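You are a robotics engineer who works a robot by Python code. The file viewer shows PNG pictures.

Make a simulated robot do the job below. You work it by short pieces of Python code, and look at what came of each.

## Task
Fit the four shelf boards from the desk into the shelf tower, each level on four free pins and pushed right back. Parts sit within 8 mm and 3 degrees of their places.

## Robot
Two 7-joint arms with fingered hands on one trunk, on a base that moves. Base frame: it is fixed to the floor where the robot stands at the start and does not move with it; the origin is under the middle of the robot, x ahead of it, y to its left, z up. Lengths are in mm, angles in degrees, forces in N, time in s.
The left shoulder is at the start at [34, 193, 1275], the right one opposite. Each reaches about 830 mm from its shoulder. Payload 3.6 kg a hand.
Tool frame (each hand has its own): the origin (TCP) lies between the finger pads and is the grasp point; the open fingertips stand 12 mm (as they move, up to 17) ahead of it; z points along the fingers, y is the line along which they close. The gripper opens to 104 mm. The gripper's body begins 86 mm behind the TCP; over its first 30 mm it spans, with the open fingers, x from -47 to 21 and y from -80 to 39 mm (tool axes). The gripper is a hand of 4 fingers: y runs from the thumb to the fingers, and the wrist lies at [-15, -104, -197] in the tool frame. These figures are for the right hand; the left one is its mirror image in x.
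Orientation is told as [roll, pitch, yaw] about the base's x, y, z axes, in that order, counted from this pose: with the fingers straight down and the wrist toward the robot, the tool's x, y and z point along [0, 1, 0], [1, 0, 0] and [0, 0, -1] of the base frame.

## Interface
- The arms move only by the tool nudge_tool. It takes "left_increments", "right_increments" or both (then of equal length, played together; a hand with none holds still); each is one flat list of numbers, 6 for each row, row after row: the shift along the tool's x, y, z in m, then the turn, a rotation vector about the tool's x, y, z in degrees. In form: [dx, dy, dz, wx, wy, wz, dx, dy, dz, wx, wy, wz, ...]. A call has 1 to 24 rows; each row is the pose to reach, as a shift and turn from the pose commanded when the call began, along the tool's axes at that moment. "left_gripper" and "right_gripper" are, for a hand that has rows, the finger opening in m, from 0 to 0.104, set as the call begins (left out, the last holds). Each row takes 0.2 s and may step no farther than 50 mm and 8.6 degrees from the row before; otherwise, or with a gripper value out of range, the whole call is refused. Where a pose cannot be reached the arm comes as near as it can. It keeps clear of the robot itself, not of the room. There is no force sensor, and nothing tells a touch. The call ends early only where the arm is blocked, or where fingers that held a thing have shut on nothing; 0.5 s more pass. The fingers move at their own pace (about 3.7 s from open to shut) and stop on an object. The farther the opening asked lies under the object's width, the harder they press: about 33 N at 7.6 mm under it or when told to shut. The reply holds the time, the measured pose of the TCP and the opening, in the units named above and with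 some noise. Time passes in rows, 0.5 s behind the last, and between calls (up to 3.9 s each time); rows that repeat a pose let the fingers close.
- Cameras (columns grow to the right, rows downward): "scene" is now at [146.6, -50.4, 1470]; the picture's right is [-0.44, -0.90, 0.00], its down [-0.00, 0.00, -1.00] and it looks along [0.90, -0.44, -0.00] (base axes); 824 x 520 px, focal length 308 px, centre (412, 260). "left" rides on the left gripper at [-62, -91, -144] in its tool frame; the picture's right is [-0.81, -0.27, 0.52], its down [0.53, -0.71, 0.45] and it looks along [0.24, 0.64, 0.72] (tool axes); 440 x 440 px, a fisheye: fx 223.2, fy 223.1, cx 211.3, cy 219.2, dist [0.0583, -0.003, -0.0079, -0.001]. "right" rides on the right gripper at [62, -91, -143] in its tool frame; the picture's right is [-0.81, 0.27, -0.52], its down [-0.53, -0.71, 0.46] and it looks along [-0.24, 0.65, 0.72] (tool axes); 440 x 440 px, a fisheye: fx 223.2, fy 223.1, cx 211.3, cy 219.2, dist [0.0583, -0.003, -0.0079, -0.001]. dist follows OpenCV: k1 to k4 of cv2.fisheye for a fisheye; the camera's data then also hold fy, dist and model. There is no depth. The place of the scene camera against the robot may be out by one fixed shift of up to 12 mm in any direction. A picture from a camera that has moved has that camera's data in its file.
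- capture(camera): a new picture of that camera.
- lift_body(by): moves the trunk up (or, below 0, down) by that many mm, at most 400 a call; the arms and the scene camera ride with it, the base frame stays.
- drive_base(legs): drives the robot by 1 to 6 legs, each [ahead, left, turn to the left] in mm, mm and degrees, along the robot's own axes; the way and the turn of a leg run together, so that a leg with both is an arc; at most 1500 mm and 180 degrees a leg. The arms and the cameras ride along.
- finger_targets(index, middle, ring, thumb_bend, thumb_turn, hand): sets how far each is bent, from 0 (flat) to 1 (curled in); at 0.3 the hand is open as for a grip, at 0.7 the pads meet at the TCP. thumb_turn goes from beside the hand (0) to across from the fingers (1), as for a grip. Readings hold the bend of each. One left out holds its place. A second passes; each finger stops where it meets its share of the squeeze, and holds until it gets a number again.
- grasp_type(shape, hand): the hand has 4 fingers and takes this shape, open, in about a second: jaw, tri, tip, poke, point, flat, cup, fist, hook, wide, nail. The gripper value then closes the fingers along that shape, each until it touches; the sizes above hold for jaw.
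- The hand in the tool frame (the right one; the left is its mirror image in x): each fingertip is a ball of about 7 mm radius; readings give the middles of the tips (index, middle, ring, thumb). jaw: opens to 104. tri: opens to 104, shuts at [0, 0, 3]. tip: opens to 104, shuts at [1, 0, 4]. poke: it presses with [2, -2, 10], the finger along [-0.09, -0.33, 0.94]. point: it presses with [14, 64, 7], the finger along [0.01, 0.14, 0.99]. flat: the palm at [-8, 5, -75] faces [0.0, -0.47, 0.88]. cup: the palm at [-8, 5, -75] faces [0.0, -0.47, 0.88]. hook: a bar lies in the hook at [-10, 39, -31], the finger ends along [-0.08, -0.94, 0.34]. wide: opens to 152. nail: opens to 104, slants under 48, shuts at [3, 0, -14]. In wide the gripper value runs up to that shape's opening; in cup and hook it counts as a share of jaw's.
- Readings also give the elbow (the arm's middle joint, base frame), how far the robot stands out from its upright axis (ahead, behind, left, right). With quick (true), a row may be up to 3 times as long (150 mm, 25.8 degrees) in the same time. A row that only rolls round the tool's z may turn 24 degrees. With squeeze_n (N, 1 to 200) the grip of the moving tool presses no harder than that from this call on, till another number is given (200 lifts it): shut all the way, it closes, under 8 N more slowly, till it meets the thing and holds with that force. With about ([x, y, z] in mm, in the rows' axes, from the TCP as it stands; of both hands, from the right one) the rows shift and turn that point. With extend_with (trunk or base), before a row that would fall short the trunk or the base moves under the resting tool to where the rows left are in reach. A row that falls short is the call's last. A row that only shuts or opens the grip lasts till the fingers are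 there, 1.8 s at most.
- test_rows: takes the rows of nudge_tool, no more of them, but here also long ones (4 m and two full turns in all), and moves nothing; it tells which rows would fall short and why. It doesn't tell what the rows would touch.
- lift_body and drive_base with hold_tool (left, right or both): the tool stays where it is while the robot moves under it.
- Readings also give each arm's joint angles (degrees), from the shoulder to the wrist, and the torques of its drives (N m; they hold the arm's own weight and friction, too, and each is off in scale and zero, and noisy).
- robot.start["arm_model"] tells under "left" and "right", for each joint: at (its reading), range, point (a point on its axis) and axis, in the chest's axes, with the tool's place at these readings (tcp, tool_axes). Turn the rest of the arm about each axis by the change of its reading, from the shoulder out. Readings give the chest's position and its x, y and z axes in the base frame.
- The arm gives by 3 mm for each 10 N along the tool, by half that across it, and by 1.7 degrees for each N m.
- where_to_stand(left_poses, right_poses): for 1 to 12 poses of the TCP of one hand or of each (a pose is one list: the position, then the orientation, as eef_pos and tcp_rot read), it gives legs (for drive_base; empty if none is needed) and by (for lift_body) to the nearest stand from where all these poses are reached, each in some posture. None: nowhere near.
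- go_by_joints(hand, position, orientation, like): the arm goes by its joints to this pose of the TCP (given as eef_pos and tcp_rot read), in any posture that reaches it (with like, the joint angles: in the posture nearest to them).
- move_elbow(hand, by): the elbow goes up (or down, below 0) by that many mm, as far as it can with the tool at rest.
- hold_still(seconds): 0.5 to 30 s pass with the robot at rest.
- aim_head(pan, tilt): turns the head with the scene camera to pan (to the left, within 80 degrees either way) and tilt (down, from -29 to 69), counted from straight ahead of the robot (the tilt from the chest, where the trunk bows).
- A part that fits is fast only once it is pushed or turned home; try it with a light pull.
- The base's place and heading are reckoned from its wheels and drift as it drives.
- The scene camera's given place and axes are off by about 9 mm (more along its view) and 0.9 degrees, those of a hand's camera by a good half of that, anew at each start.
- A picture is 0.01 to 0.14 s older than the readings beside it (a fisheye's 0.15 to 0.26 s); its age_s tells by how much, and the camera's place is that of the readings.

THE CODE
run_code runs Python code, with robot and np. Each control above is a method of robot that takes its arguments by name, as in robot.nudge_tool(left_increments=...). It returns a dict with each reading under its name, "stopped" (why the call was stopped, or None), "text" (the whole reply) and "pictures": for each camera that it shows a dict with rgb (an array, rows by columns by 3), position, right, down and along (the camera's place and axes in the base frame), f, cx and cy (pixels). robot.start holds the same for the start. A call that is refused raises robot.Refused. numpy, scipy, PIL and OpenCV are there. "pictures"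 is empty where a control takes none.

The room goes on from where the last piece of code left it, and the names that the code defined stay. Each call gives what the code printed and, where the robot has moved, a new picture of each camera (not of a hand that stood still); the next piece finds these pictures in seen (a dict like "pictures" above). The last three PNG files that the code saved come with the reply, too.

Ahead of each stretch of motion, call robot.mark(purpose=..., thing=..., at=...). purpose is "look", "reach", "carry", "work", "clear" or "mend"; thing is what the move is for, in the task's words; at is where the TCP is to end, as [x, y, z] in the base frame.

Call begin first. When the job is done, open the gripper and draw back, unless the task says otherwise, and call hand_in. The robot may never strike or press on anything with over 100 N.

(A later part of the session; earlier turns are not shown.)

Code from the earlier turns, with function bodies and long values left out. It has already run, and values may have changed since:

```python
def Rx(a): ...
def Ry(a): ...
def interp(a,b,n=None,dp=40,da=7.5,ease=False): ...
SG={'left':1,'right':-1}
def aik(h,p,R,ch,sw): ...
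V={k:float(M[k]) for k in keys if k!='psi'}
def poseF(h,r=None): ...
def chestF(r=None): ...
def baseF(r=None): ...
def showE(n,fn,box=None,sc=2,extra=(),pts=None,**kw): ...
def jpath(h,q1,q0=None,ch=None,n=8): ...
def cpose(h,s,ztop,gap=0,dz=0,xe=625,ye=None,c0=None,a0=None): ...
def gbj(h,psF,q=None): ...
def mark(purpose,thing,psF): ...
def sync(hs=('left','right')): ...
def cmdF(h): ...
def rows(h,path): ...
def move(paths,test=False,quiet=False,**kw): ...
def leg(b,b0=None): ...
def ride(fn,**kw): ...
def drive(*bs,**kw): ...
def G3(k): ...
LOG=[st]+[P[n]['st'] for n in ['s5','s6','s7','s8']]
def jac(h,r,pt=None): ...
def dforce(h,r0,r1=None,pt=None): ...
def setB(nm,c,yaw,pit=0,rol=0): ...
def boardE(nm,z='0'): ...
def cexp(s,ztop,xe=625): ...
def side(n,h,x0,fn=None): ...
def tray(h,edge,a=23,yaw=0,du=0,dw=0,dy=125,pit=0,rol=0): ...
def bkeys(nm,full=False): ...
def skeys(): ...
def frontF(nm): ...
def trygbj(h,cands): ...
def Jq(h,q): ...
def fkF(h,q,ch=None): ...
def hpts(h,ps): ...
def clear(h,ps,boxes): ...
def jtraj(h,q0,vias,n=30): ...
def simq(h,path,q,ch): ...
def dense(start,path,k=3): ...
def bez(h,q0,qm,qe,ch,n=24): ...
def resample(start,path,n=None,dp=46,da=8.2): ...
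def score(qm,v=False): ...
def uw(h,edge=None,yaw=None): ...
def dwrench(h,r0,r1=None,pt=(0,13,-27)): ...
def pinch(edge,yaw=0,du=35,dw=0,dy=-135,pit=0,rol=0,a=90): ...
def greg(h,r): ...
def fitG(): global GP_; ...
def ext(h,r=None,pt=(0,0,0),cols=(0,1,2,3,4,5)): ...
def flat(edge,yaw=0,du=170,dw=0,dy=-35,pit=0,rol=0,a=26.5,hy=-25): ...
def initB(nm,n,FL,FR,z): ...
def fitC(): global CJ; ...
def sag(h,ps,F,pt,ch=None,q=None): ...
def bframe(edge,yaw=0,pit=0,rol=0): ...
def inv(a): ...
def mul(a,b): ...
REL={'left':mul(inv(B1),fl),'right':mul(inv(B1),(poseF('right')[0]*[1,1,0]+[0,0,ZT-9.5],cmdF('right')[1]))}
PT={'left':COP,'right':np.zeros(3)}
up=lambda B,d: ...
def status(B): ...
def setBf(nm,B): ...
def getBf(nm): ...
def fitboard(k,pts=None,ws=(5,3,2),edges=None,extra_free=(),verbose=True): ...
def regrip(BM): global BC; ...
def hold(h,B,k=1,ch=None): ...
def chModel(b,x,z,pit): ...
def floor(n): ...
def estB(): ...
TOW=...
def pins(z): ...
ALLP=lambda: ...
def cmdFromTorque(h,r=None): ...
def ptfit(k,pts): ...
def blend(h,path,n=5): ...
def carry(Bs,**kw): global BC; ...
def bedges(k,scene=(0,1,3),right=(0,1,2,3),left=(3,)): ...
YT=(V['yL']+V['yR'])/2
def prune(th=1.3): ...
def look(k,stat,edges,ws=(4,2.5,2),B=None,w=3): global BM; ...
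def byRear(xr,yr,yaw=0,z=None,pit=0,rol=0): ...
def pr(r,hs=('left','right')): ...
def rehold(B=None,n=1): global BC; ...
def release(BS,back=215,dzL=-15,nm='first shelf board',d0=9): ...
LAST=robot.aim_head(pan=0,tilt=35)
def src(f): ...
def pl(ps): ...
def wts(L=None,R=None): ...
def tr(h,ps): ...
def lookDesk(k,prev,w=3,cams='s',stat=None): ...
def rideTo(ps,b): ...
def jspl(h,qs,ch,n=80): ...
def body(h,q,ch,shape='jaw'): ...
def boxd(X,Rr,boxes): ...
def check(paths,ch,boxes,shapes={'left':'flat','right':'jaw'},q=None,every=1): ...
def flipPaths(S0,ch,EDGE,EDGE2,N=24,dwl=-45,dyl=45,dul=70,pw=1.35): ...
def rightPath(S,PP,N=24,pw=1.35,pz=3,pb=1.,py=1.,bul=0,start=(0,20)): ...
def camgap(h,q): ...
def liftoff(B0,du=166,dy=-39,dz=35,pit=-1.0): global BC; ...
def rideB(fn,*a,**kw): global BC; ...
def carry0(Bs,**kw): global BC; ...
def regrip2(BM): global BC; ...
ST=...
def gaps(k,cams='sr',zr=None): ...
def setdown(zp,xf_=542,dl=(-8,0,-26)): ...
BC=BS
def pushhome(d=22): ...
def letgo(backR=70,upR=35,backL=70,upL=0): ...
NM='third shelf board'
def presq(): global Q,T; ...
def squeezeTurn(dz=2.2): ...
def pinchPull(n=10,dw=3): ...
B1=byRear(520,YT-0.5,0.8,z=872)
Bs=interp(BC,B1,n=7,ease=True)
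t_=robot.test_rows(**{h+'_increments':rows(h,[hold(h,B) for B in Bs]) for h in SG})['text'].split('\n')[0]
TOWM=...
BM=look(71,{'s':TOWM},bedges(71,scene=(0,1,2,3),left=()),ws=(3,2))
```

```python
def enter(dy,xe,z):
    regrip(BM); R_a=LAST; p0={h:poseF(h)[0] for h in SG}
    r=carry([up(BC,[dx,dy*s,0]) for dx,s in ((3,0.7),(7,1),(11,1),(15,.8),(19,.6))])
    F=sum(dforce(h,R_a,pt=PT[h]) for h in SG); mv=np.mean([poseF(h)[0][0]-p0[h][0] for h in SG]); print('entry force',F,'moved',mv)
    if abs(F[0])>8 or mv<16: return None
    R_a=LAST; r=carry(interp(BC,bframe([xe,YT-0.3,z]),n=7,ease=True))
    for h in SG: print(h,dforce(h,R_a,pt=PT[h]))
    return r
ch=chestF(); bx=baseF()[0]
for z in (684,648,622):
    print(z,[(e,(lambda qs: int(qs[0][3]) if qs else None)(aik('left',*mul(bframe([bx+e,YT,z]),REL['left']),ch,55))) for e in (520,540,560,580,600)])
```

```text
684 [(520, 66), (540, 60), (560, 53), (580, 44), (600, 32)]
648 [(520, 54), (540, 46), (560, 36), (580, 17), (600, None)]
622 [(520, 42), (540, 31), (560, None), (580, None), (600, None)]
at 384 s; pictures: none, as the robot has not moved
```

```python
r=enter(0.5,bx+532,683)
BM=look(72,{'s':TOWM},bedges(72,scene=(0,1,2,3),left=()),ws=(3,2))
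```

```text
resid {'left': ([0.1, -1.5, -3.4], [-0.6, -0.4, 0.0]), 'right': ([1.2, -1.6, -2.1], [0.1, 0.1, -0.4])}
left [233.3, 9.9, 724.3] [-179.8, 27.0, -21.4] w 0.1 flat [0.0, 0.0, 0.0, 0.71, 0.0] [[-11.3, 96.6, -24.9], [11.2, 105.8, -20.0], [33.4, 97.7, -24.3], [-33.8, 57.7, -47.6]]
   q [62.2, 21.4, -58.4, 75.0, -122.0, -48.1, -27.6] tau [31.49, -5.61, 8.17, 19.48, -2.64, -7.54, -0.79] elb [-145.9, 232.5, 706.4]
right [148.3, -106.3, 668.9] [20.0, 89.5, -157.0] w 6.5 jaw [0.67, 0.67, 0.68, 0.62, 1.0] [[4.7, 10.3, 4.4], [-11.2, 11.0, 3.8], [-27.9, 11.5, 0.3], [-1.1, -18.6, 3.4]]
   q [52.4, 23.7, -53.7, 125.3, -18.9, -83.7, -123.6] tau [4.54, 0.45, 1.21, 2.09, 0.94, -0.43, 0.08] elb [-172.4, -350.4, 693.9]
t 385.5 trunk [-206.0, 330.0] base [-374.4, -62.8, 2.2] chest [-284.8, -57.7, 989.4] [0.774, 0.029, -0.6325] out [699.0, 295.0, 362.0, 367.0]
EXTRA {"left joints allow a turn about the tool's z of": [70.0, -80.0], "right joints allow a turn about the tool's z of": [280.0, -80.0]}
   lag left [ -1.1  -0.5 -15.3] [ 1.5  2.8 -0.4]
   lag right [1.2 0.7 4.3] [ 0.1 -0.8  0.3]
left off [-0.2 -1.1 -1.5] [ 0.2 -0.2 -0. ] F [-6.96 -5.8  35.54 -0.32  1.59  2.63] tips [[198.8, -45.2, -24.5], [198.8, -70.0, -24.3], [181.1, -86.2, -24.4], [167.6, -5.8, -27.0]]
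right off [ 0.6 -0.7 -1.8] [ 0.1  0.  -0. ] F [ 0.45  1.79 -8.01 -0.08  0.28 -0.27] tips [[38.6, -139.6, -23.4], [38.1, -123.7, -24.2], [34.7, -107.0, -24.7], [38.0, -133.6, 5.5]]
entry force [ 3.4 -0.9  0. ] moved 19.19261962521891
left [281.3, 15.5, 725.2] [179.8, 27.1, -22.3] w 0.1 flat [0.0, 0.0, 0.0, 0.7, 0.0] [[-12.7, 96.5, -25.2], [9.4, 105.9, -20.4], [32.6, 97.8, -24.5], [-36.6, 58.0, -46.3]]
   q [69.8, 18.0, -60.5, 62.7, -123.8, -49.2, -18.8] tau [35.15, -6.35, 8.49, 18.03, -2.18, -8.19, -0.81] elb [-113.8, 215.4, 724.9]
right [193.7, -98.2, 669.7] [33.7, 89.1, -144.2] w 6.5 jaw [0.67, 0.67, 0.68, 0.62, 1.0] [[4.7, 10.3, 4.4], [-11.2, 11.0, 3.8], [-27.9, 11.5, 0.3], [-1.1, -18.6, 3.4]]
   q [58.2, 20.1, -51.8, 117.0, -15.1, -81.8, -124.9] tau [5.67, -0.4, 1.12, 2.17, 0.9, -0.4, 0.09] elb [-144.4, -327.6, 700.6]
t 387.4 trunk [-206.0, 330.0] base [-374.4, -62.8, 2.2] chest [-284.7, -57.7, 989.4] [0.7739, 0.029, -0.6326] out [746.0, 295.0, 344.0, 348.0]
EXTRA {"left joints allow a turn about the tool's z of": [60.0, -50.0], "right joints allow a turn about the tool's z of": [320.0, -90.0]}
   lag left [ -1.1  -1.3 -15.5] [ 1.5  2.9 -0.2]
   lag right [0.7 1.  4.4] [-0.1 -0.7  0.2]
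left off [ 0.  -2.3 -1. ] [ 0.1 -0.2  0. ] F [-4.42 -6.7  32.97 -0.58  0.43  2.35] tips [[199.4, -45.1, -24.2], [199.7, -69.6, -24.2], [181.7, -86.8, -24.1], [169.7, -4.9, -25.6]]
right off [ 0.  -0.4 -2. ] [-0.1  0.1 -0.1] F [-0.78  2.27 -8.42 -0.12  0.01 -0.34] tips [[38.0, -139.3, -23.6], [37.6, -123.4, -24.4], [34.2, -106.7, -25.0], [37.4, -133.3, 5.2]]
left [2.2 2.  1.4]
right [0.  0.2 0.4]
a20=2.71±0.1 tx20=-11.87±1.1 ty20=7.08±1.3
rms {'s72': 0.34}
[(23, -0.0), (24, -0.11), (22, -0.05), (24, 0.03), (15, 0.1), (23, 0.06), (24, 0.05), (21, -0.03)]
b72 front [166.5  19.1 682.3] ypr ['-0.07±0.12', '0.04±0.10', '-0.21±0.15'] corners {'FL': [166.7, 210.9, 681.6], 'FR': [166.3, -172.7, 683.0], 'RL': [601.9, 210.4, 681.3], 'RR': [601.4, -173.3, 682.7]}
at 387 s; pictures: scene, right, left
```

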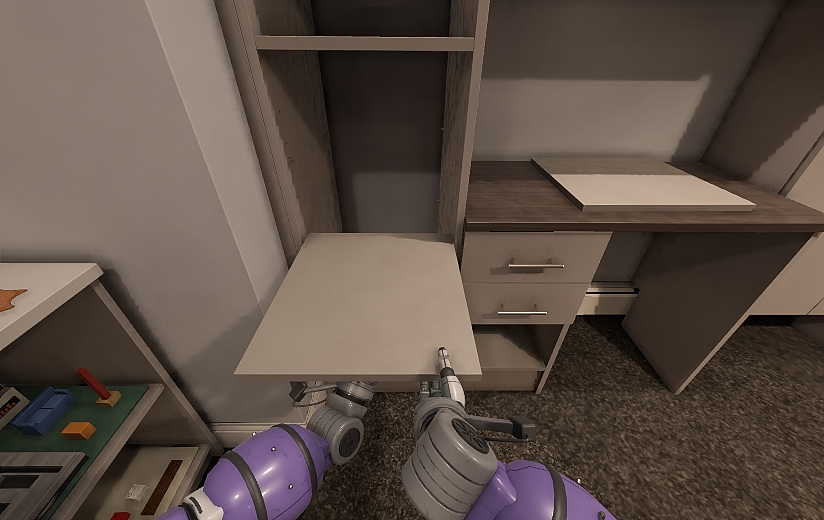

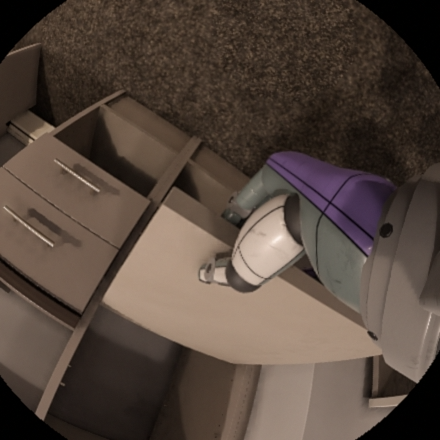

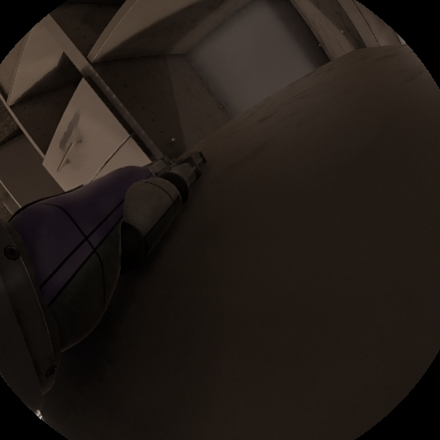

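```python
regrip(BM)
def walk(d):
    R_a=LAST; b=baseF()
    r=rideB(drive,(b[0]+d,b[1],b[2])); sync(); print(r['stopped'],BC[0],baseF())
    for h in SG: print(h,dforce(h,R_a,pt=PT[h]))
    return r
r=walk(180)
BM=look(73,{'s':TOWM},bedges(73,scene=(0,1,2,3),left=()),ws=(3,2))
```

```text
resid {'left': ([0.1, 0.9, -2.4], [-0.7, -0.2, 0.0]), 'right': ([1.2, -1.2, -0.1], [0.2, -0.0, -0.3])}
legs [[180.0, 1.6, 0.0]]
left [460.6, 25.7, 725.2] [179.8, 26.9, -22.2] w 96.1 flat [0.0, 0.0, 0.0, 0.71, 0.0] [[-12.7, 96.5, -25.2], [9.4, 105.9, -20.4], [32.6, 97.8, -24.5], [-36.6, 58.0, -46.3]]
   q [70.0, 17.9, -60.7, 62.4, -124.0, -49.4, -18.4] tau [34.82, -4.7, 8.64, 16.71, -1.97, -8.55, -0.77] elb [66.1, 221.2, 723.5]
right [371.6, -87.4, 668.8] [29.8, 89.2, -147.8] w 6.5 jaw [0.67, 0.67, 0.68, 0.62, 1.0] [[4.7, 10.3, 4.4], [-11.2, 11.0, 3.8], [-27.9, 11.5, 0.3], [-1.1, -18.6, 3.4]]
   q [58.2, 20.0, -51.9, 117.0, -15.1, -81.8, -124.9] tau [5.69, 0.09, 1.73, 1.81, 0.75, -0.56, 0.09] elb [34.2, -321.3, 701.2]
t 389.5 trunk [-206.0, 331.0] base [-197.5, -52.6, 2.4] chest [-105.7, -48.3, 989.2] [0.7737, 0.0326, -0.6327] out [746.0, 295.0, 343.0, 348.0]
None [344.019  21.267 681.628] [-188.242  -50.825   -0.313]
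left [-2.6  3.1 -0.5]
right [ 1.1 -1.1 -0.3]
a21=2.73±0.1 tx21=-12.97±0.8 ty21=7.17±1.1
rms {'s73': 0.3}
[(23, 0.02), (21, 0.0), (20, -0.07), (22, -0.19), (15, 0.05), (23, -0.11), (14, 0.19), (17, 0.2)]
b73 front [346.3  22.5 682.2] ypr ['-0.47±0.11', '0.03±0.10', '0.14±0.14'] corners {'FL': [347.9, 214.3, 682.7], 'FR': [344.8, -169.3, 681.8], 'RL': [783.0, 210.8, 682.5], 'RR': [779.9, -172.9, 681.6]}
at 389 s; pictures: scene, right, left
```

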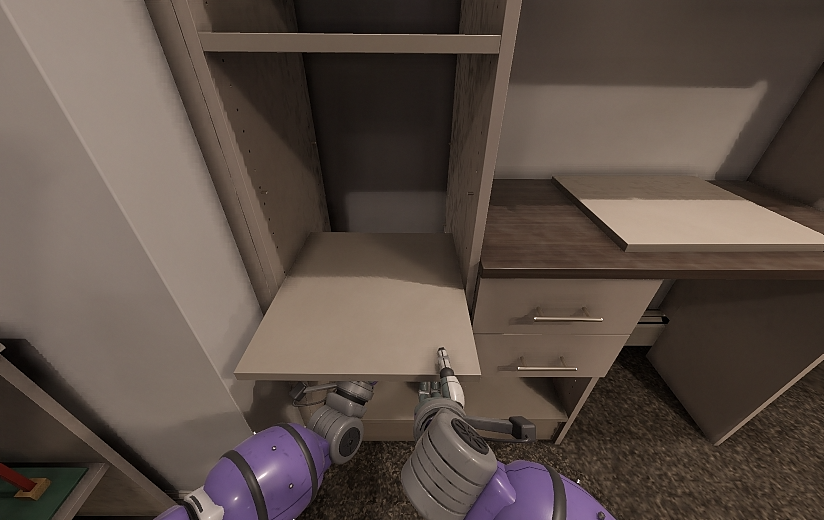

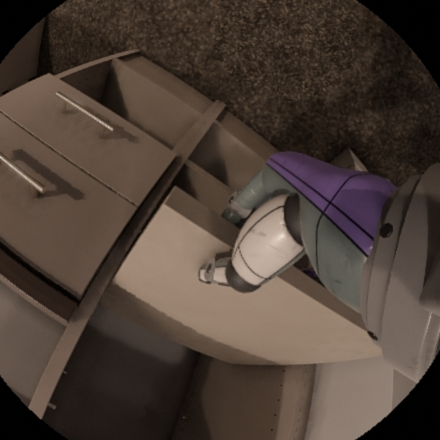

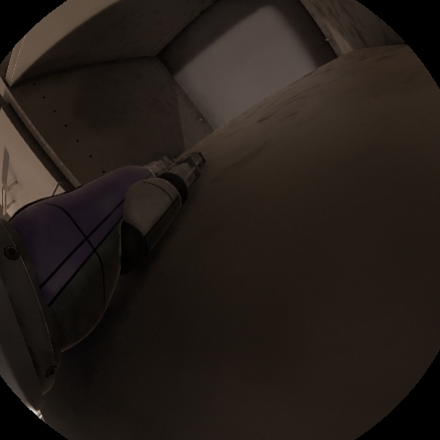

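```python
r=carry0(interp(BC,bframe([346,YT-1.7,677]),n=2))
r=walk(178)
TOWM2=[('xf,yR,780','xf,yR,1080'),('xf,yL,720','xf,yL,900'),('xf,yL,900','xf,yL,1080'),('xb,yL,700','xb,yL,1050'),('xb,yR,700','xb,yR,1050'),('xd,yd,zd','xd,-600,zd'),('xw,-350,zd','xw,-480,zd'),TOW[4]]
BM=look(74,{'s':TOWM2},bedges(74,scene=(0,1,2,3),right=(0,1,3),left=()),ws=(3,2))
showE('s74','a.png',sc=2,extra=TOWM2+boardE('b74'),pts=ALLP())
regrip2(BM); BS,pp=setdown(V['z2'],dl=(-25,0,-24)); move(pp,test=True)
```

```text
left [460.2, 26.1, 722.0] [179.5, 26.8, -22.1] w 0.2 flat [0.0, 0.0, 0.0, 0.71, 0.0] [[-12.2, 97.1, -24.5], [10.4, 107.1, -19.7], [33.3, 98.0, -24.2], [-35.4, 58.0, -47.0]]
   q [69.9, 17.2, -60.9, 61.3, -124.1, -50.3, -18.1] tau [35.64, -4.3, 8.72, 17.62, -2.02, -8.56, -0.82] elb [66.3, 219.3, 722.0]
right [373.3, -89.3, 666.3] [16.1, 89.4, -161.7] w 6.6 jaw [0.67, 0.67, 0.68, 0.62, 1.0] [[6.0, 9.7, 3.9], [-11.2, 11.0, 3.8], [-27.3, 10.4, -0.1], [0.4, -18.0, 3.1]]
   q [57.8, 20.4, -51.8, 116.6, -15.4, -80.9, -124.2] tau [5.57, 1.12, 2.01, 2.04, 0.78, -0.75, 0.08] elb [35.1, -322.2, 697.2]
t 390.4 trunk [-206.0, 331.0] base [-197.3, -52.6, 2.4] chest [-105.3, -48.3, 989.2] [0.7736, 0.0327, -0.6328] out [746.0, 295.0, 340.0, 350.0]
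EXTRA {"left joints allow a turn about the tool's z of": [50.0, -50.0], "right joints allow a turn about the tool's z of": [320.0, -90.0]}
   lag left [ -0.3   1.5 -13.3] [1.  2.7 0. ]
   lag right [2.  1.9 6.7] [ 0.  -0.8  0.2]
left off [0.8 2.7 2.1] [-0.6 -0.1  0.2] F [-7.05 -2.14 35.22 -0.31  0.88  1.81] tips [[201.2, -42.8, -20.7], [201.8, -67.9, -20.8], [183.1, -84.5, -20.5], [169.9, -2.9, -23.4]]
right off [1.2 0.9 2.4] [ 0.1 -0.1  0. ] F [-1.47 -2.31 -7.74  0.15  0.17  0.29] tips [[39.0, -139.1, -20.4], [39.0, -121.9, -21.8], [35.3, -105.7, -21.2], [38.5, -133.4, 7.3]]
legs [[178.0, 1.0, 0.0]]
left [639.4, 34.5, 721.4] [179.7, 26.9, -21.9] w 0.2 flat [0.0, 0.0, 0.0, 0.7, 0.0] [[-12.1, 95.8, -24.8], [11.4, 105.7, -19.2], [33.3, 98.0, -24.2], [-34.3, 58.0, -47.3]]
   q [70.0, 17.3, -60.9, 61.3, -124.1, -50.1, -18.2] tau [35.79, -4.54, 8.45, 17.2, -2.06, -8.52, -0.74] elb [245.5, 228.8, 721.6]
right [552.8, -82.0, 666.3] [25.1, 89.4, -152.8] w 7.1 jaw [0.67, 0.67, 0.68, 0.62, 1.0] [[6.0, 9.7, 3.9], [-9.5, 10.5, 3.6], [-27.3, 10.4, -0.1], [0.4, -18.0, 3.1]]
   q [57.8, 20.4, -51.8, 116.5, -15.5, -80.9, -124.2] tau [5.54, 0.65, 1.74, 1.96, 0.84, -0.52, 0.1] elb [215.0, -316.7, 696.7]
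t 392.5 trunk [-206.0, 331.0] base [-19.0, -43.2, 2.5] chest [74.1, -38.2, 989.2] [0.7737, 0.0334, -0.6327] out [746.0, 295.0, 340.0, 350.0]
None [525.869  17.058 676.775] [ -8.42  -50.029  -0.232]
left [-0.2 -0.2 -0.3]
right [ 0.8  0.9 -0.3]
a22=2.82±0.1 tx22=-11.76±0.6 ty22=7.17±0.9
rms {'s74': 0.21}
[(23, -0.09), (14, 0.07), (19, -0.11), (22, 0.16), (14, 0.02), (23, -0.02), (16, -0.06)]
b74 front [524.2  18.  677.3] ypr ['0.10±0.15', '-0.63±0.10', '0.17±0.16'] corners {'FL': [523.8, 209.9, 677.9], 'FR': [524.5, -173.8, 676.8], 'RL': [958.9, 210.6, 682.7], 'RR': [959.6, -173.1, 681.5]}
every row is in reach
left fingertips at the last pose, as now bent (base frame): [[704.0, 18.0, 602.0], [706.0, -7.0, 602.0], [689.0, -24.0, 601.0], [671.0, 55.0, 598.0]]
right fingertips at the last pose, as now bent (base frame): [[572.0, -85.0, 627.0], [571.0, -69.0, 626.0], [567.0, -52.0, 626.0], [571.0, -78.0, 655.0]]
at 392 s; pictures: scene, right, left, a.png
```

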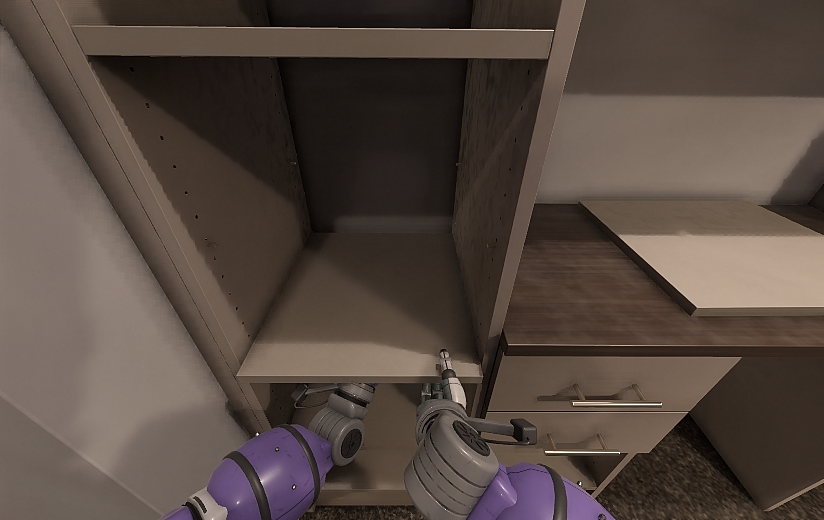

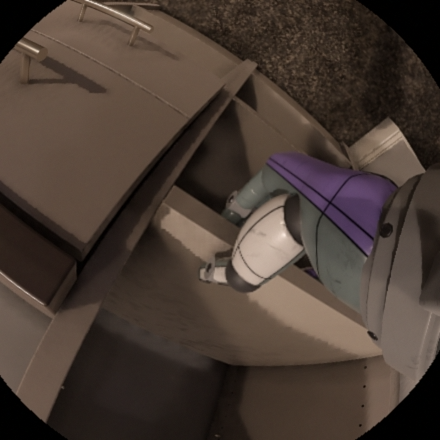

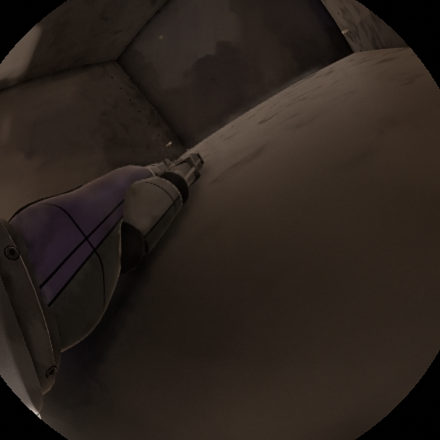

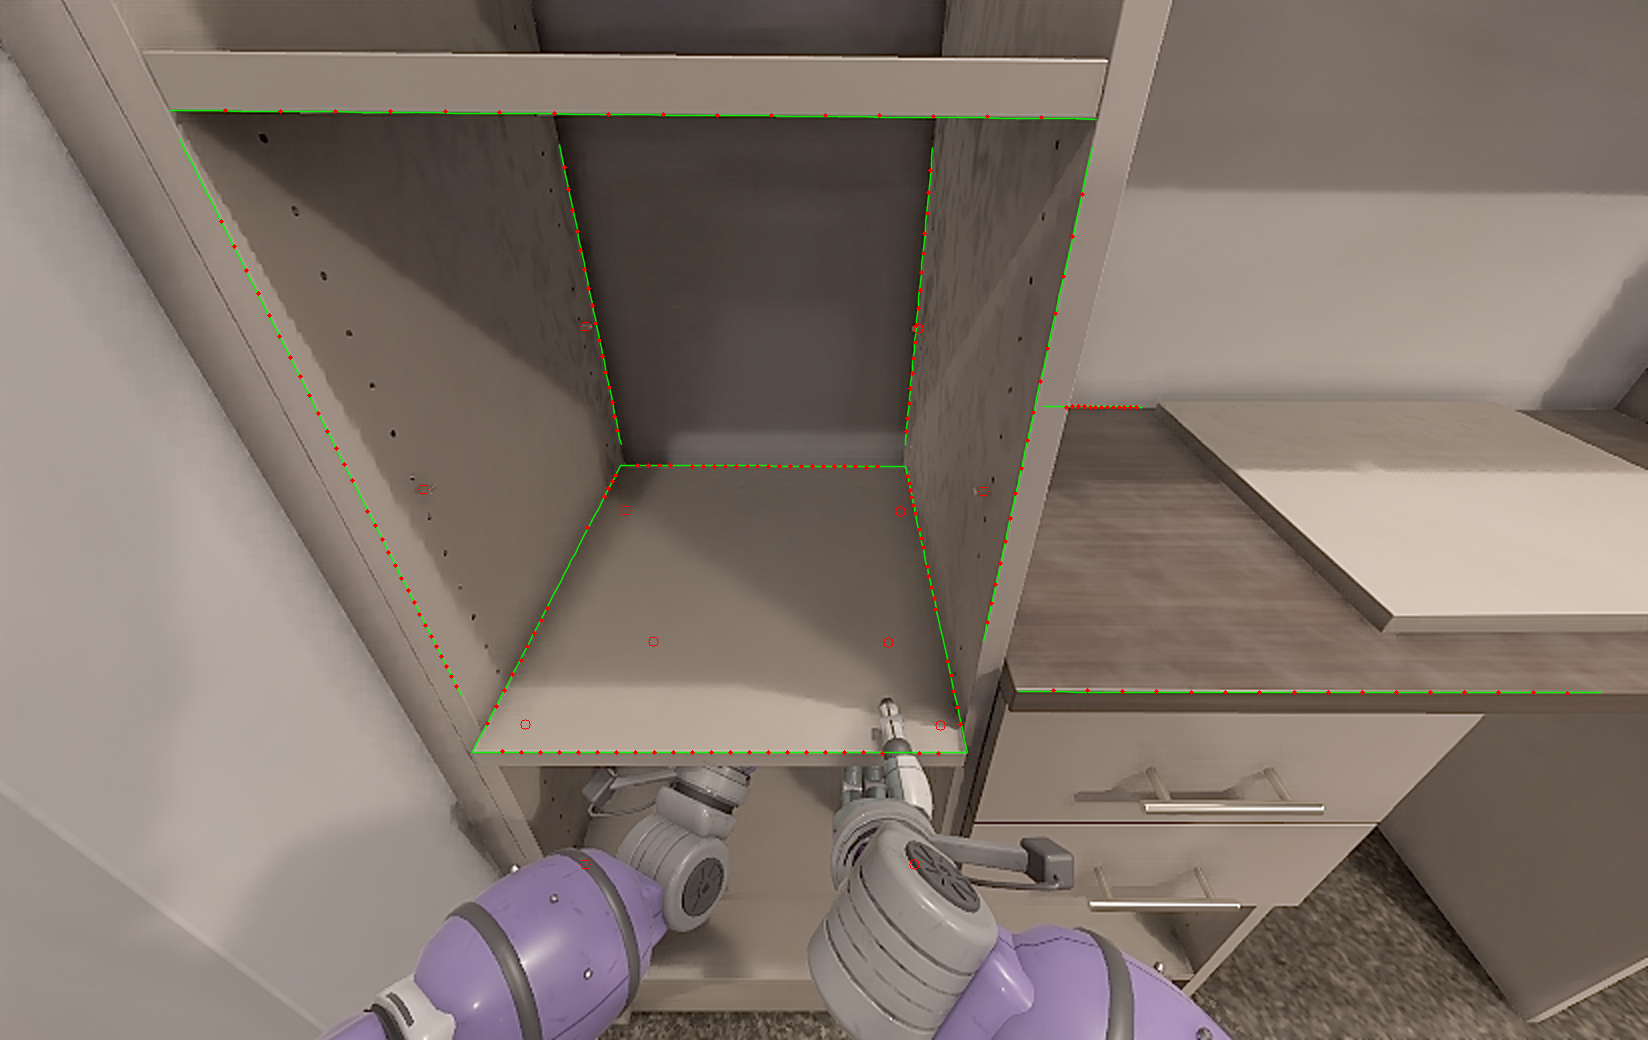

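```python
def setdown(zp,xf_=542,dl=(-25,0,-24),y=YT-1.5):
    BS=bframe([xf_,y,zp+3.9+19]); Bm=bframe([xf_-3,y,zp+3.9+19+9])
    Bs=interp(BC,Bm,n=4)+interp(Bm,BS,n=2)
    pp={h:[hold(h,B) for B in Bs]+[hold(h,up(BS,[0,0,-d]),k) for k,d in ((.7,.5),(.35,1),(0,1))] for h in SG}
    e=pp['left'][-1]; pp['left']+=[up(e,np.array(dl)*s) for s in ((0,0,.35),(.4,.4,.75),(1,1,1))]; pp['right']+=[up(pp['right'][-1],[0,0,1])]*3
    return BS,pp
BS,pp=setdown(V['z2'])
r=move(pp); BC=BS; status(BS); LOG.append(r)
BM=look(75,{'s':TOWM2},bedges(75,scene=(0,1,2,3),right=(0,1,3),left=()),ws=(3,2),B=BS)
showE('s75','a.png',sc=2,extra=boardE('b75'),pts=ALLP())
showE('l75','b.png',sc=2,pts=ALLP(),gam=.5,norm=True)
```

```text
left [633.3, 34.8, 667.0] [179.4, 27.4, -22.2] w 96.1 flat [0.01, 0.03, 0.0, 0.18, 0.06] [[-10.9, 96.0, -24.3], [10.5, 102.3, -15.4], [32.9, 97.6, -23.4], [-40.9, 56.3, -46.6]]
   q [71.4, 10.2, -65.5, 42.0, -127.8, -60.5, -9.2] tau [15.19, -1.48, 1.34, 4.05, -0.32, -1.23, -0.08] elb [256.1, 191.0, 719.9]
right [569.5, -77.5, 637.4] [16.8, 88.6, -161.1] w 7.3 jaw [0.66, 0.66, 0.67, 0.62, 1.0] [[6.0, 11.2, 4.7], [-11.2, 11.5, 4.3], [-27.1, 12.4, 0.1], [0.8, -15.7, 2.2]]
   q [58.5, 19.6, -52.1, 109.2, -15.2, -75.5, -122.7] tau [9.91, -0.88, 3.26, 5.29, -0.52, 0.02, 0.07] elb [217.8, -309.7, 698.6]
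t 395.4 trunk [-206.0, 331.0] base [-18.8, -43.1, 2.5] chest [72.9, -39.7, 989.2] [0.7748, 0.0335, -0.6313] out [738.0, 296.0, 298.0, 345.0]
EXTRA {"left joints allow a turn about the tool's z of": [30.0, -30.0], "right joints allow a turn about the tool's z of": [360.0, -110.0]}
   lag left [0.7 0.3 1.2] [ 0.1 -0.1 -0.1]
   lag right [-0.6  3.4  0.4] [0.  0.2 0.1]
left off [-24.3   0.3 -23.8] [ 0.1 -0.1 -0.1] F [ 5.76 -2.31 -6.74 -0.74 -2.02 -0.07] tips [[175.2, -44.2, -46.9], [175.1, -67.7, -41.7], [158.5, -84.8, -46.4], [146.4, 2.1, -48.7]]
right off [-0.6  3.4  0.4] [0.  0.2 0.1] F [-2.06  0.42  1.02 -0.07  0.26 -0.3 ] tips [[38.8, -137.7, -21.9], [38.6, -120.5, -22.3], [34.5, -104.6, -23.2], [37.0, -132.3, 5.0]]
a22=2.83±0.1 tx22=-11.82±0.6 ty22=7.01±0.9
rms {'s75': 0.2}
[(23, 0.08), (16, 0.08), (21, 0.01), (22, -0.02), (14, -0.09), (23, -0.0), (24, 0.01)]
b75 front [541.2  18.4 648. ] ypr ['-0.02±0.17', '0.07±0.11', '0.11±0.18'] corners {'FL': [541.2, 210.2, 648.3], 'FR': [541.1, -173.5, 647.6], 'RL': [976.4, 210.0, 647.8], 'RR': [976.2, -173.6, 647.1]}
at 395 s; pictures: scene, right, left, a.png, b.png
```

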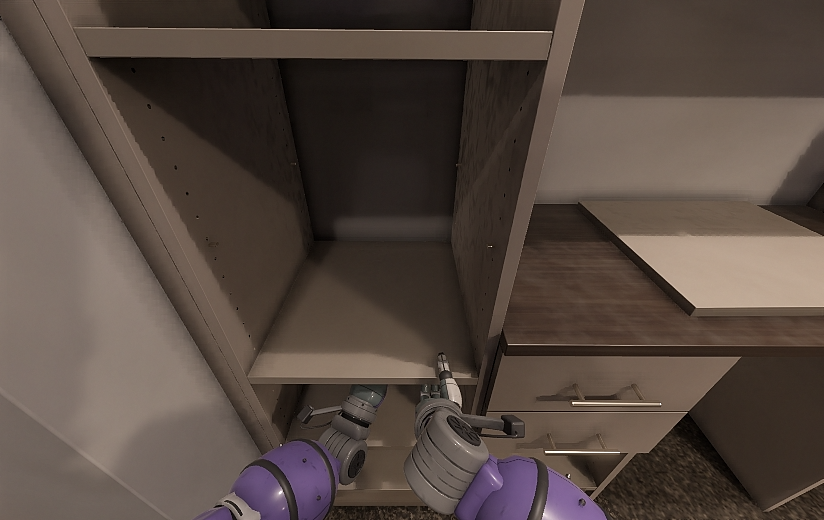

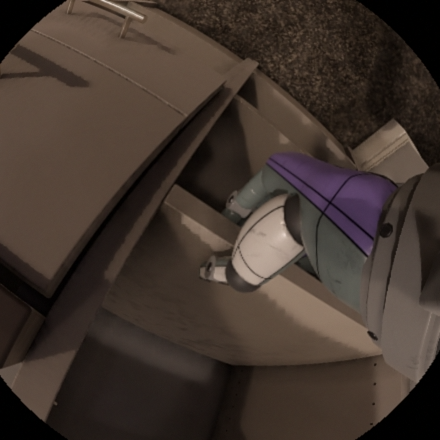

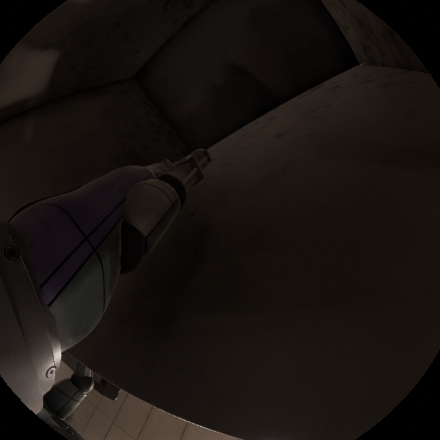

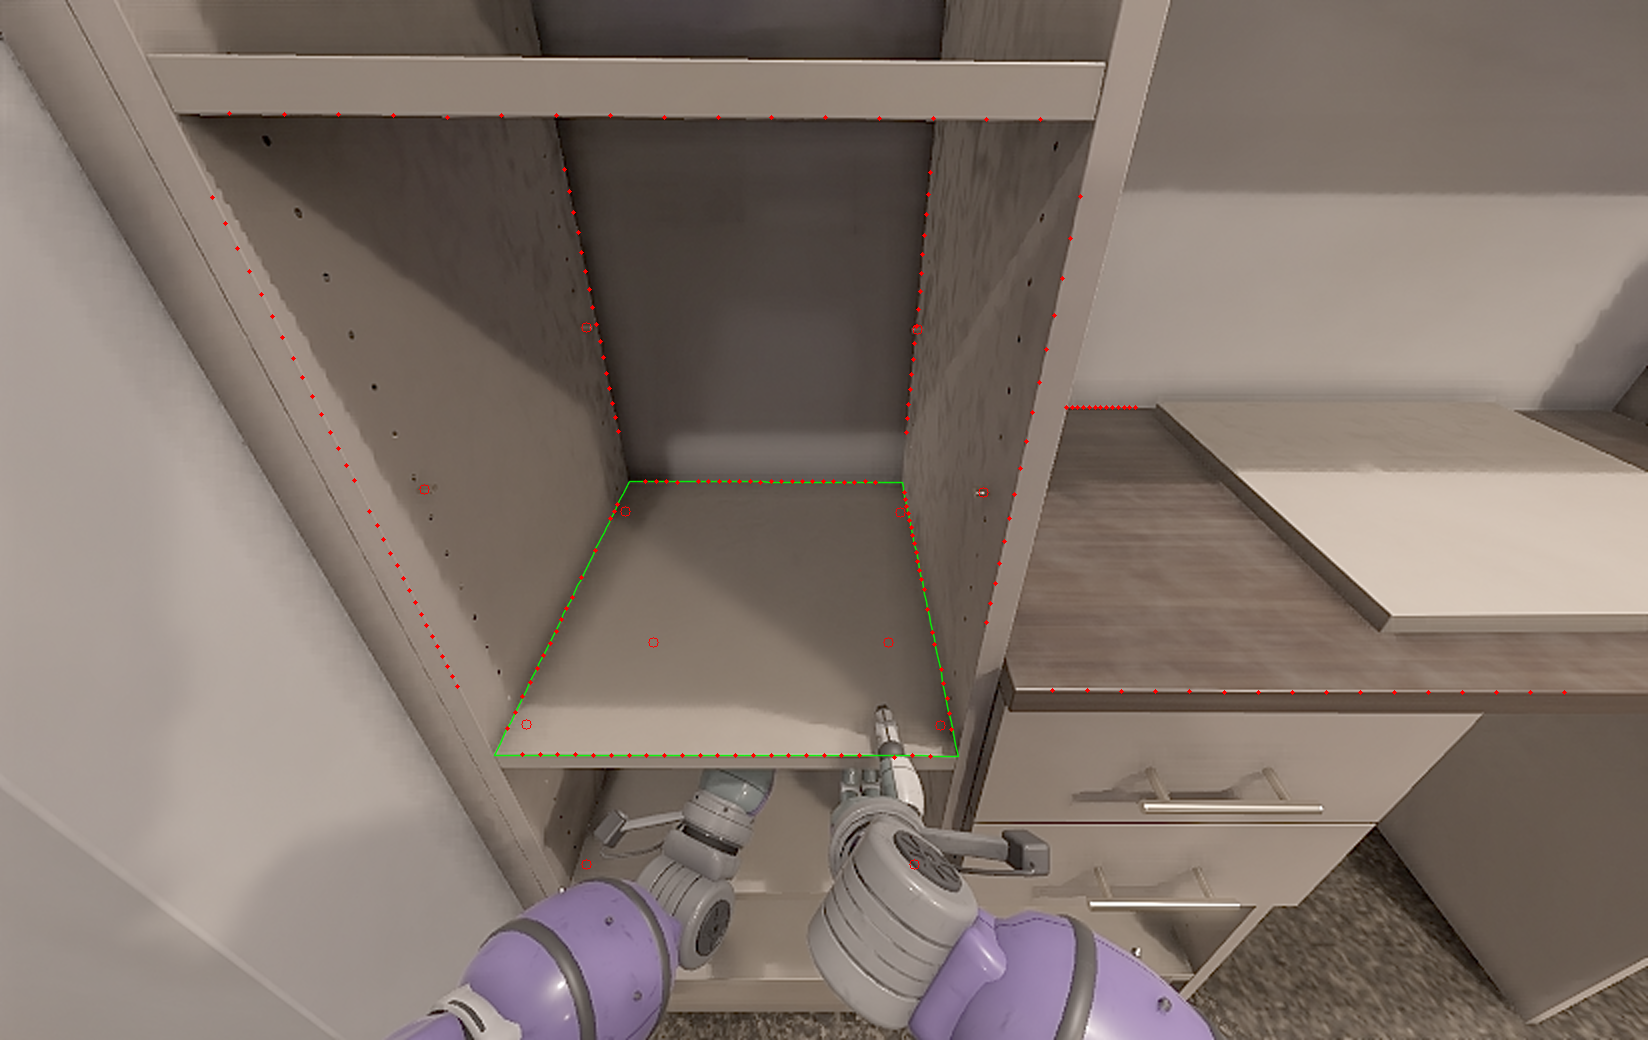

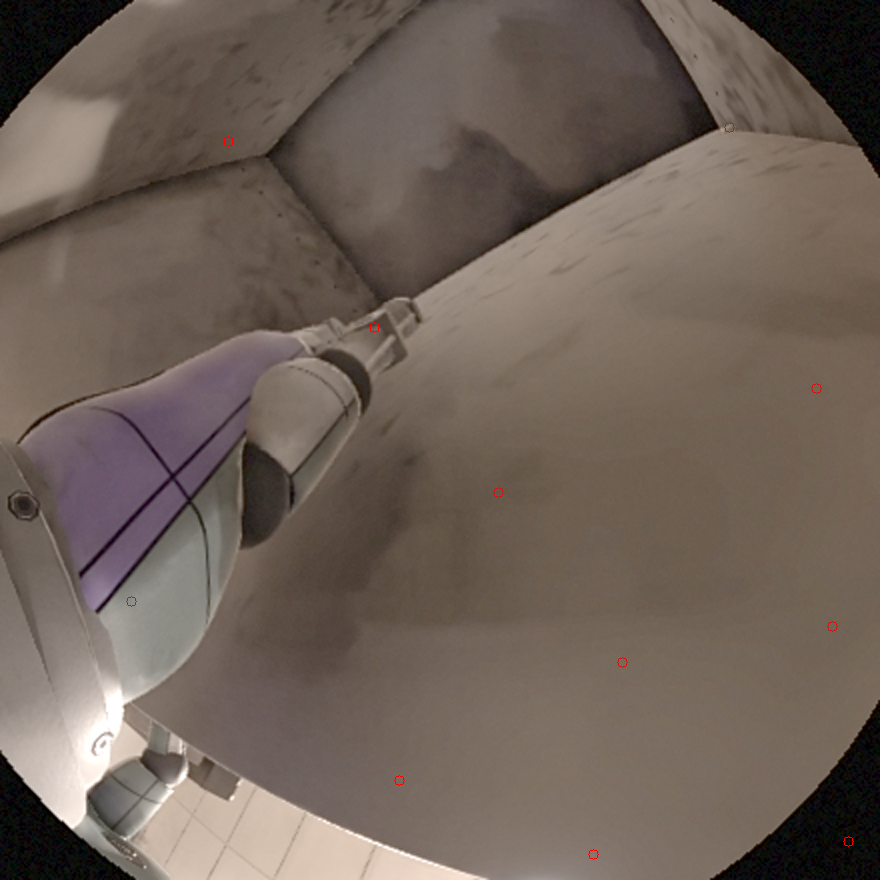

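```python
r=pushhome(23)
BM=look(76,{'s':TOWM2},bedges(76,scene=(0,1,2,3),right=(0,1,3),left=()),ws=(3,2),B=up(BS,[6,0,0]))
if BM[0][0]>546.3:
    r=letgo(backR=70,upR=20,backL=70)
    BM=look(77,{'s':TOWM2},bedges(77,scene=(0,1,2,3),right=(0,1,3),left=()),ws=(3,2),B=BM)
    showE('r77','a.png',sc=2,extra=boardE('b77'),gam=.5)
```

```text
right [580.4, -79.1, 636.3] [31.8, 88.3, -146.1] w 9.1 jaw [0.67, 0.68, 0.68, 0.62, 1.0] [[5.2, 11.2, 3.9], [-11.8, 10.8, 3.3], [-27.1, 10.9, -0.3], [0.3, -16.8, 1.8]]
   q [60.2, 19.0, -51.9, 106.6, -14.1, -74.5, -123.2] tau [19.69, -1.33, 7.6, 3.53, -1.86, 3.16, -0.22] elb [227.9, -307.0, 700.1]
t 397.1 trunk [-206.0, 331.0] base [-18.9, -43.2, 2.5] chest [70.8, -40.2, 990.2] [0.776, 0.0337, -0.6298] out [738.0, 297.0, 298.0, 342.0]
EXTRA {"right joints allow a turn about the tool's z of": [360.0, -120.0]}
   lag right [-12.8   1.2  -1.2] [-0.5  0.3  0.1]
moved [10.8 -2.1 -1.1] F [31.7  6.1 -3.5]
a22=2.81±0.1 tx22=-11.87±0.6 ty22=7.24±0.9
rms {'s76': 0.2}
[(21, -0.02), (18, -0.12), (19, 0.07), (24, 0.04), (14, -0.14), (23, 0.09), (24, -0.03)]
b76 front [547.1  17.4 647.9] ypr ['0.44±0.16', '0.05±0.11', '0.07±0.18'] corners {'FL': [545.6, 209.2, 648.2], 'FR': [548.6, -174.4, 647.7], 'RL': [980.7, 212.6, 647.8], 'RR': [983.7, -171.1, 647.3]}
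right [579.3, -79.7, 636.7] [36.3, 88.5, -141.9] w 8.8 jaw [0.66, 0.67, 0.67, 0.62, 1.0] [[5.2, 11.2, 3.9], [-11.8, 10.8, 3.3], [-27.9, 12.6, -0.1], [0.3, -16.8, 1.8]]
   q [59.8, 19.2, -52.0, 107.3, -14.6, -74.8, -123.0] tau [13.59, -2.55, 4.09, 6.48, -1.13, 1.48, -0.02] elb [224.0, -306.0, 700.5]
t 397.8 trunk [-206.0, 331.0] base [-18.5, -43.1, 2.5] chest [72.4, -40.0, 990.6] [0.7748, 0.0338, -0.6313] out [739.0, 296.0, 298.0, 343.0]
EXTRA {"right joints allow a turn about the tool's z of": [360.0, -110.0]}
   lag right [-2.6  0.7 -0.8] [-0.5  0.  -0.2]
right [580.0, -78.7, 638.6] [26.3, 89.0, -151.8] w 99.0 jaw [0.3, 0.3, 0.31, 0.33, 0.97] [[6.7, 59.0, 2.7], [-10.7, 58.7, 4.4], [-26.6, 58.9, 0.1], [-0.2, -59.5, 1.5]]
   q [60.0, 19.1, -51.8, 107.2, -14.5, -74.4, -122.9] tau [10.83, -0.72, 3.68, 5.04, -0.62, 0.41, -0.02] elb [224.0, -306.0, 700.5]
t 400.0 trunk [-206.0, 331.0] base [-18.8, -43.2, 2.5] chest [72.0, -40.0, 990.7] [0.7749, 0.0336, -0.6312] out [739.0, 296.0, 298.0, 343.0]
EXTRA {"right joints allow a turn about the tool's z of": [360.0, -110.0]}
right [509.6, -81.8, 657.3] [24.0, 88.9, -154.0] w 98.9 jaw [0.3, 0.3, 0.31, 0.33, 0.97] [[6.7, 59.0, 2.7], [-10.7, 58.7, 4.4], [-26.6, 58.9, 0.1], [-0.2, -59.5, 1.5]]
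   q [52.9, 22.3, -54.7, 122.0, -19.9, -83.4, -122.1] tau [8.82, -0.79, 3.04, 4.72, -0.67, 0.33, -0.05] elb [189.5, -321.3, 693.1]
left [560.1, 41.6, 667.4] [179.3, 27.4, -22.1] w 0.1 flat [0.0, 0.0, 0.0, 0.7, 0.0] [[-11.0, 95.9, -25.0], [9.8, 106.9, -20.2], [33.6, 97.5, -23.7], [-39.7, 56.7, -46.4]]
   q [60.1, 20.9, -63.3, 66.2, -125.4, -57.6, -21.0] tau [12.04, 0.83, 2.01, 4.7, -0.45, -1.19, -0.11] elb [195.7, 244.0, 701.4]
t 401.5 trunk [-206.0, 331.0] base [-18.8, -43.2, 2.5] chest [71.9, -40.0, 990.7] [0.775, 0.0335, -0.6311] out [667.0, 296.0, 358.0, 360.0]
EXTRA {"left joints allow a turn about the tool's z of": [60.0, -60.0], "right joints allow a turn about the tool's z of": [280.0, -80.0]}
   lag right [-2.3  2.  -0.2] [-0.  -0.2 -0. ]
   lag left [-2.1  0.7  1.6] [ 0.1 -0.   0.1]
a22=2.82±0.1 tx22=-11.88±0.6 ty22=7.06±0.9
rms {'s77': 0.19}
[(23, 0.07), (19, 0.09), (18, -0.06), (24, 0.08), (20, -0.12), (24, 0.04), (24, -0.11)]
b77 front [546.3  17.5 649.1] ypr ['0.37±0.17', '0.13±0.10', '0.10±0.17'] corners {'FL': [545.0, 209.4, 649.4], 'FR': [547.5, -174.3, 648.7], 'RL': [980.2, 212.2, 648.4], 'RR': [982.6, -171.5, 647.8]}
at 402 s; pictures: scene, right, left, a.png
```

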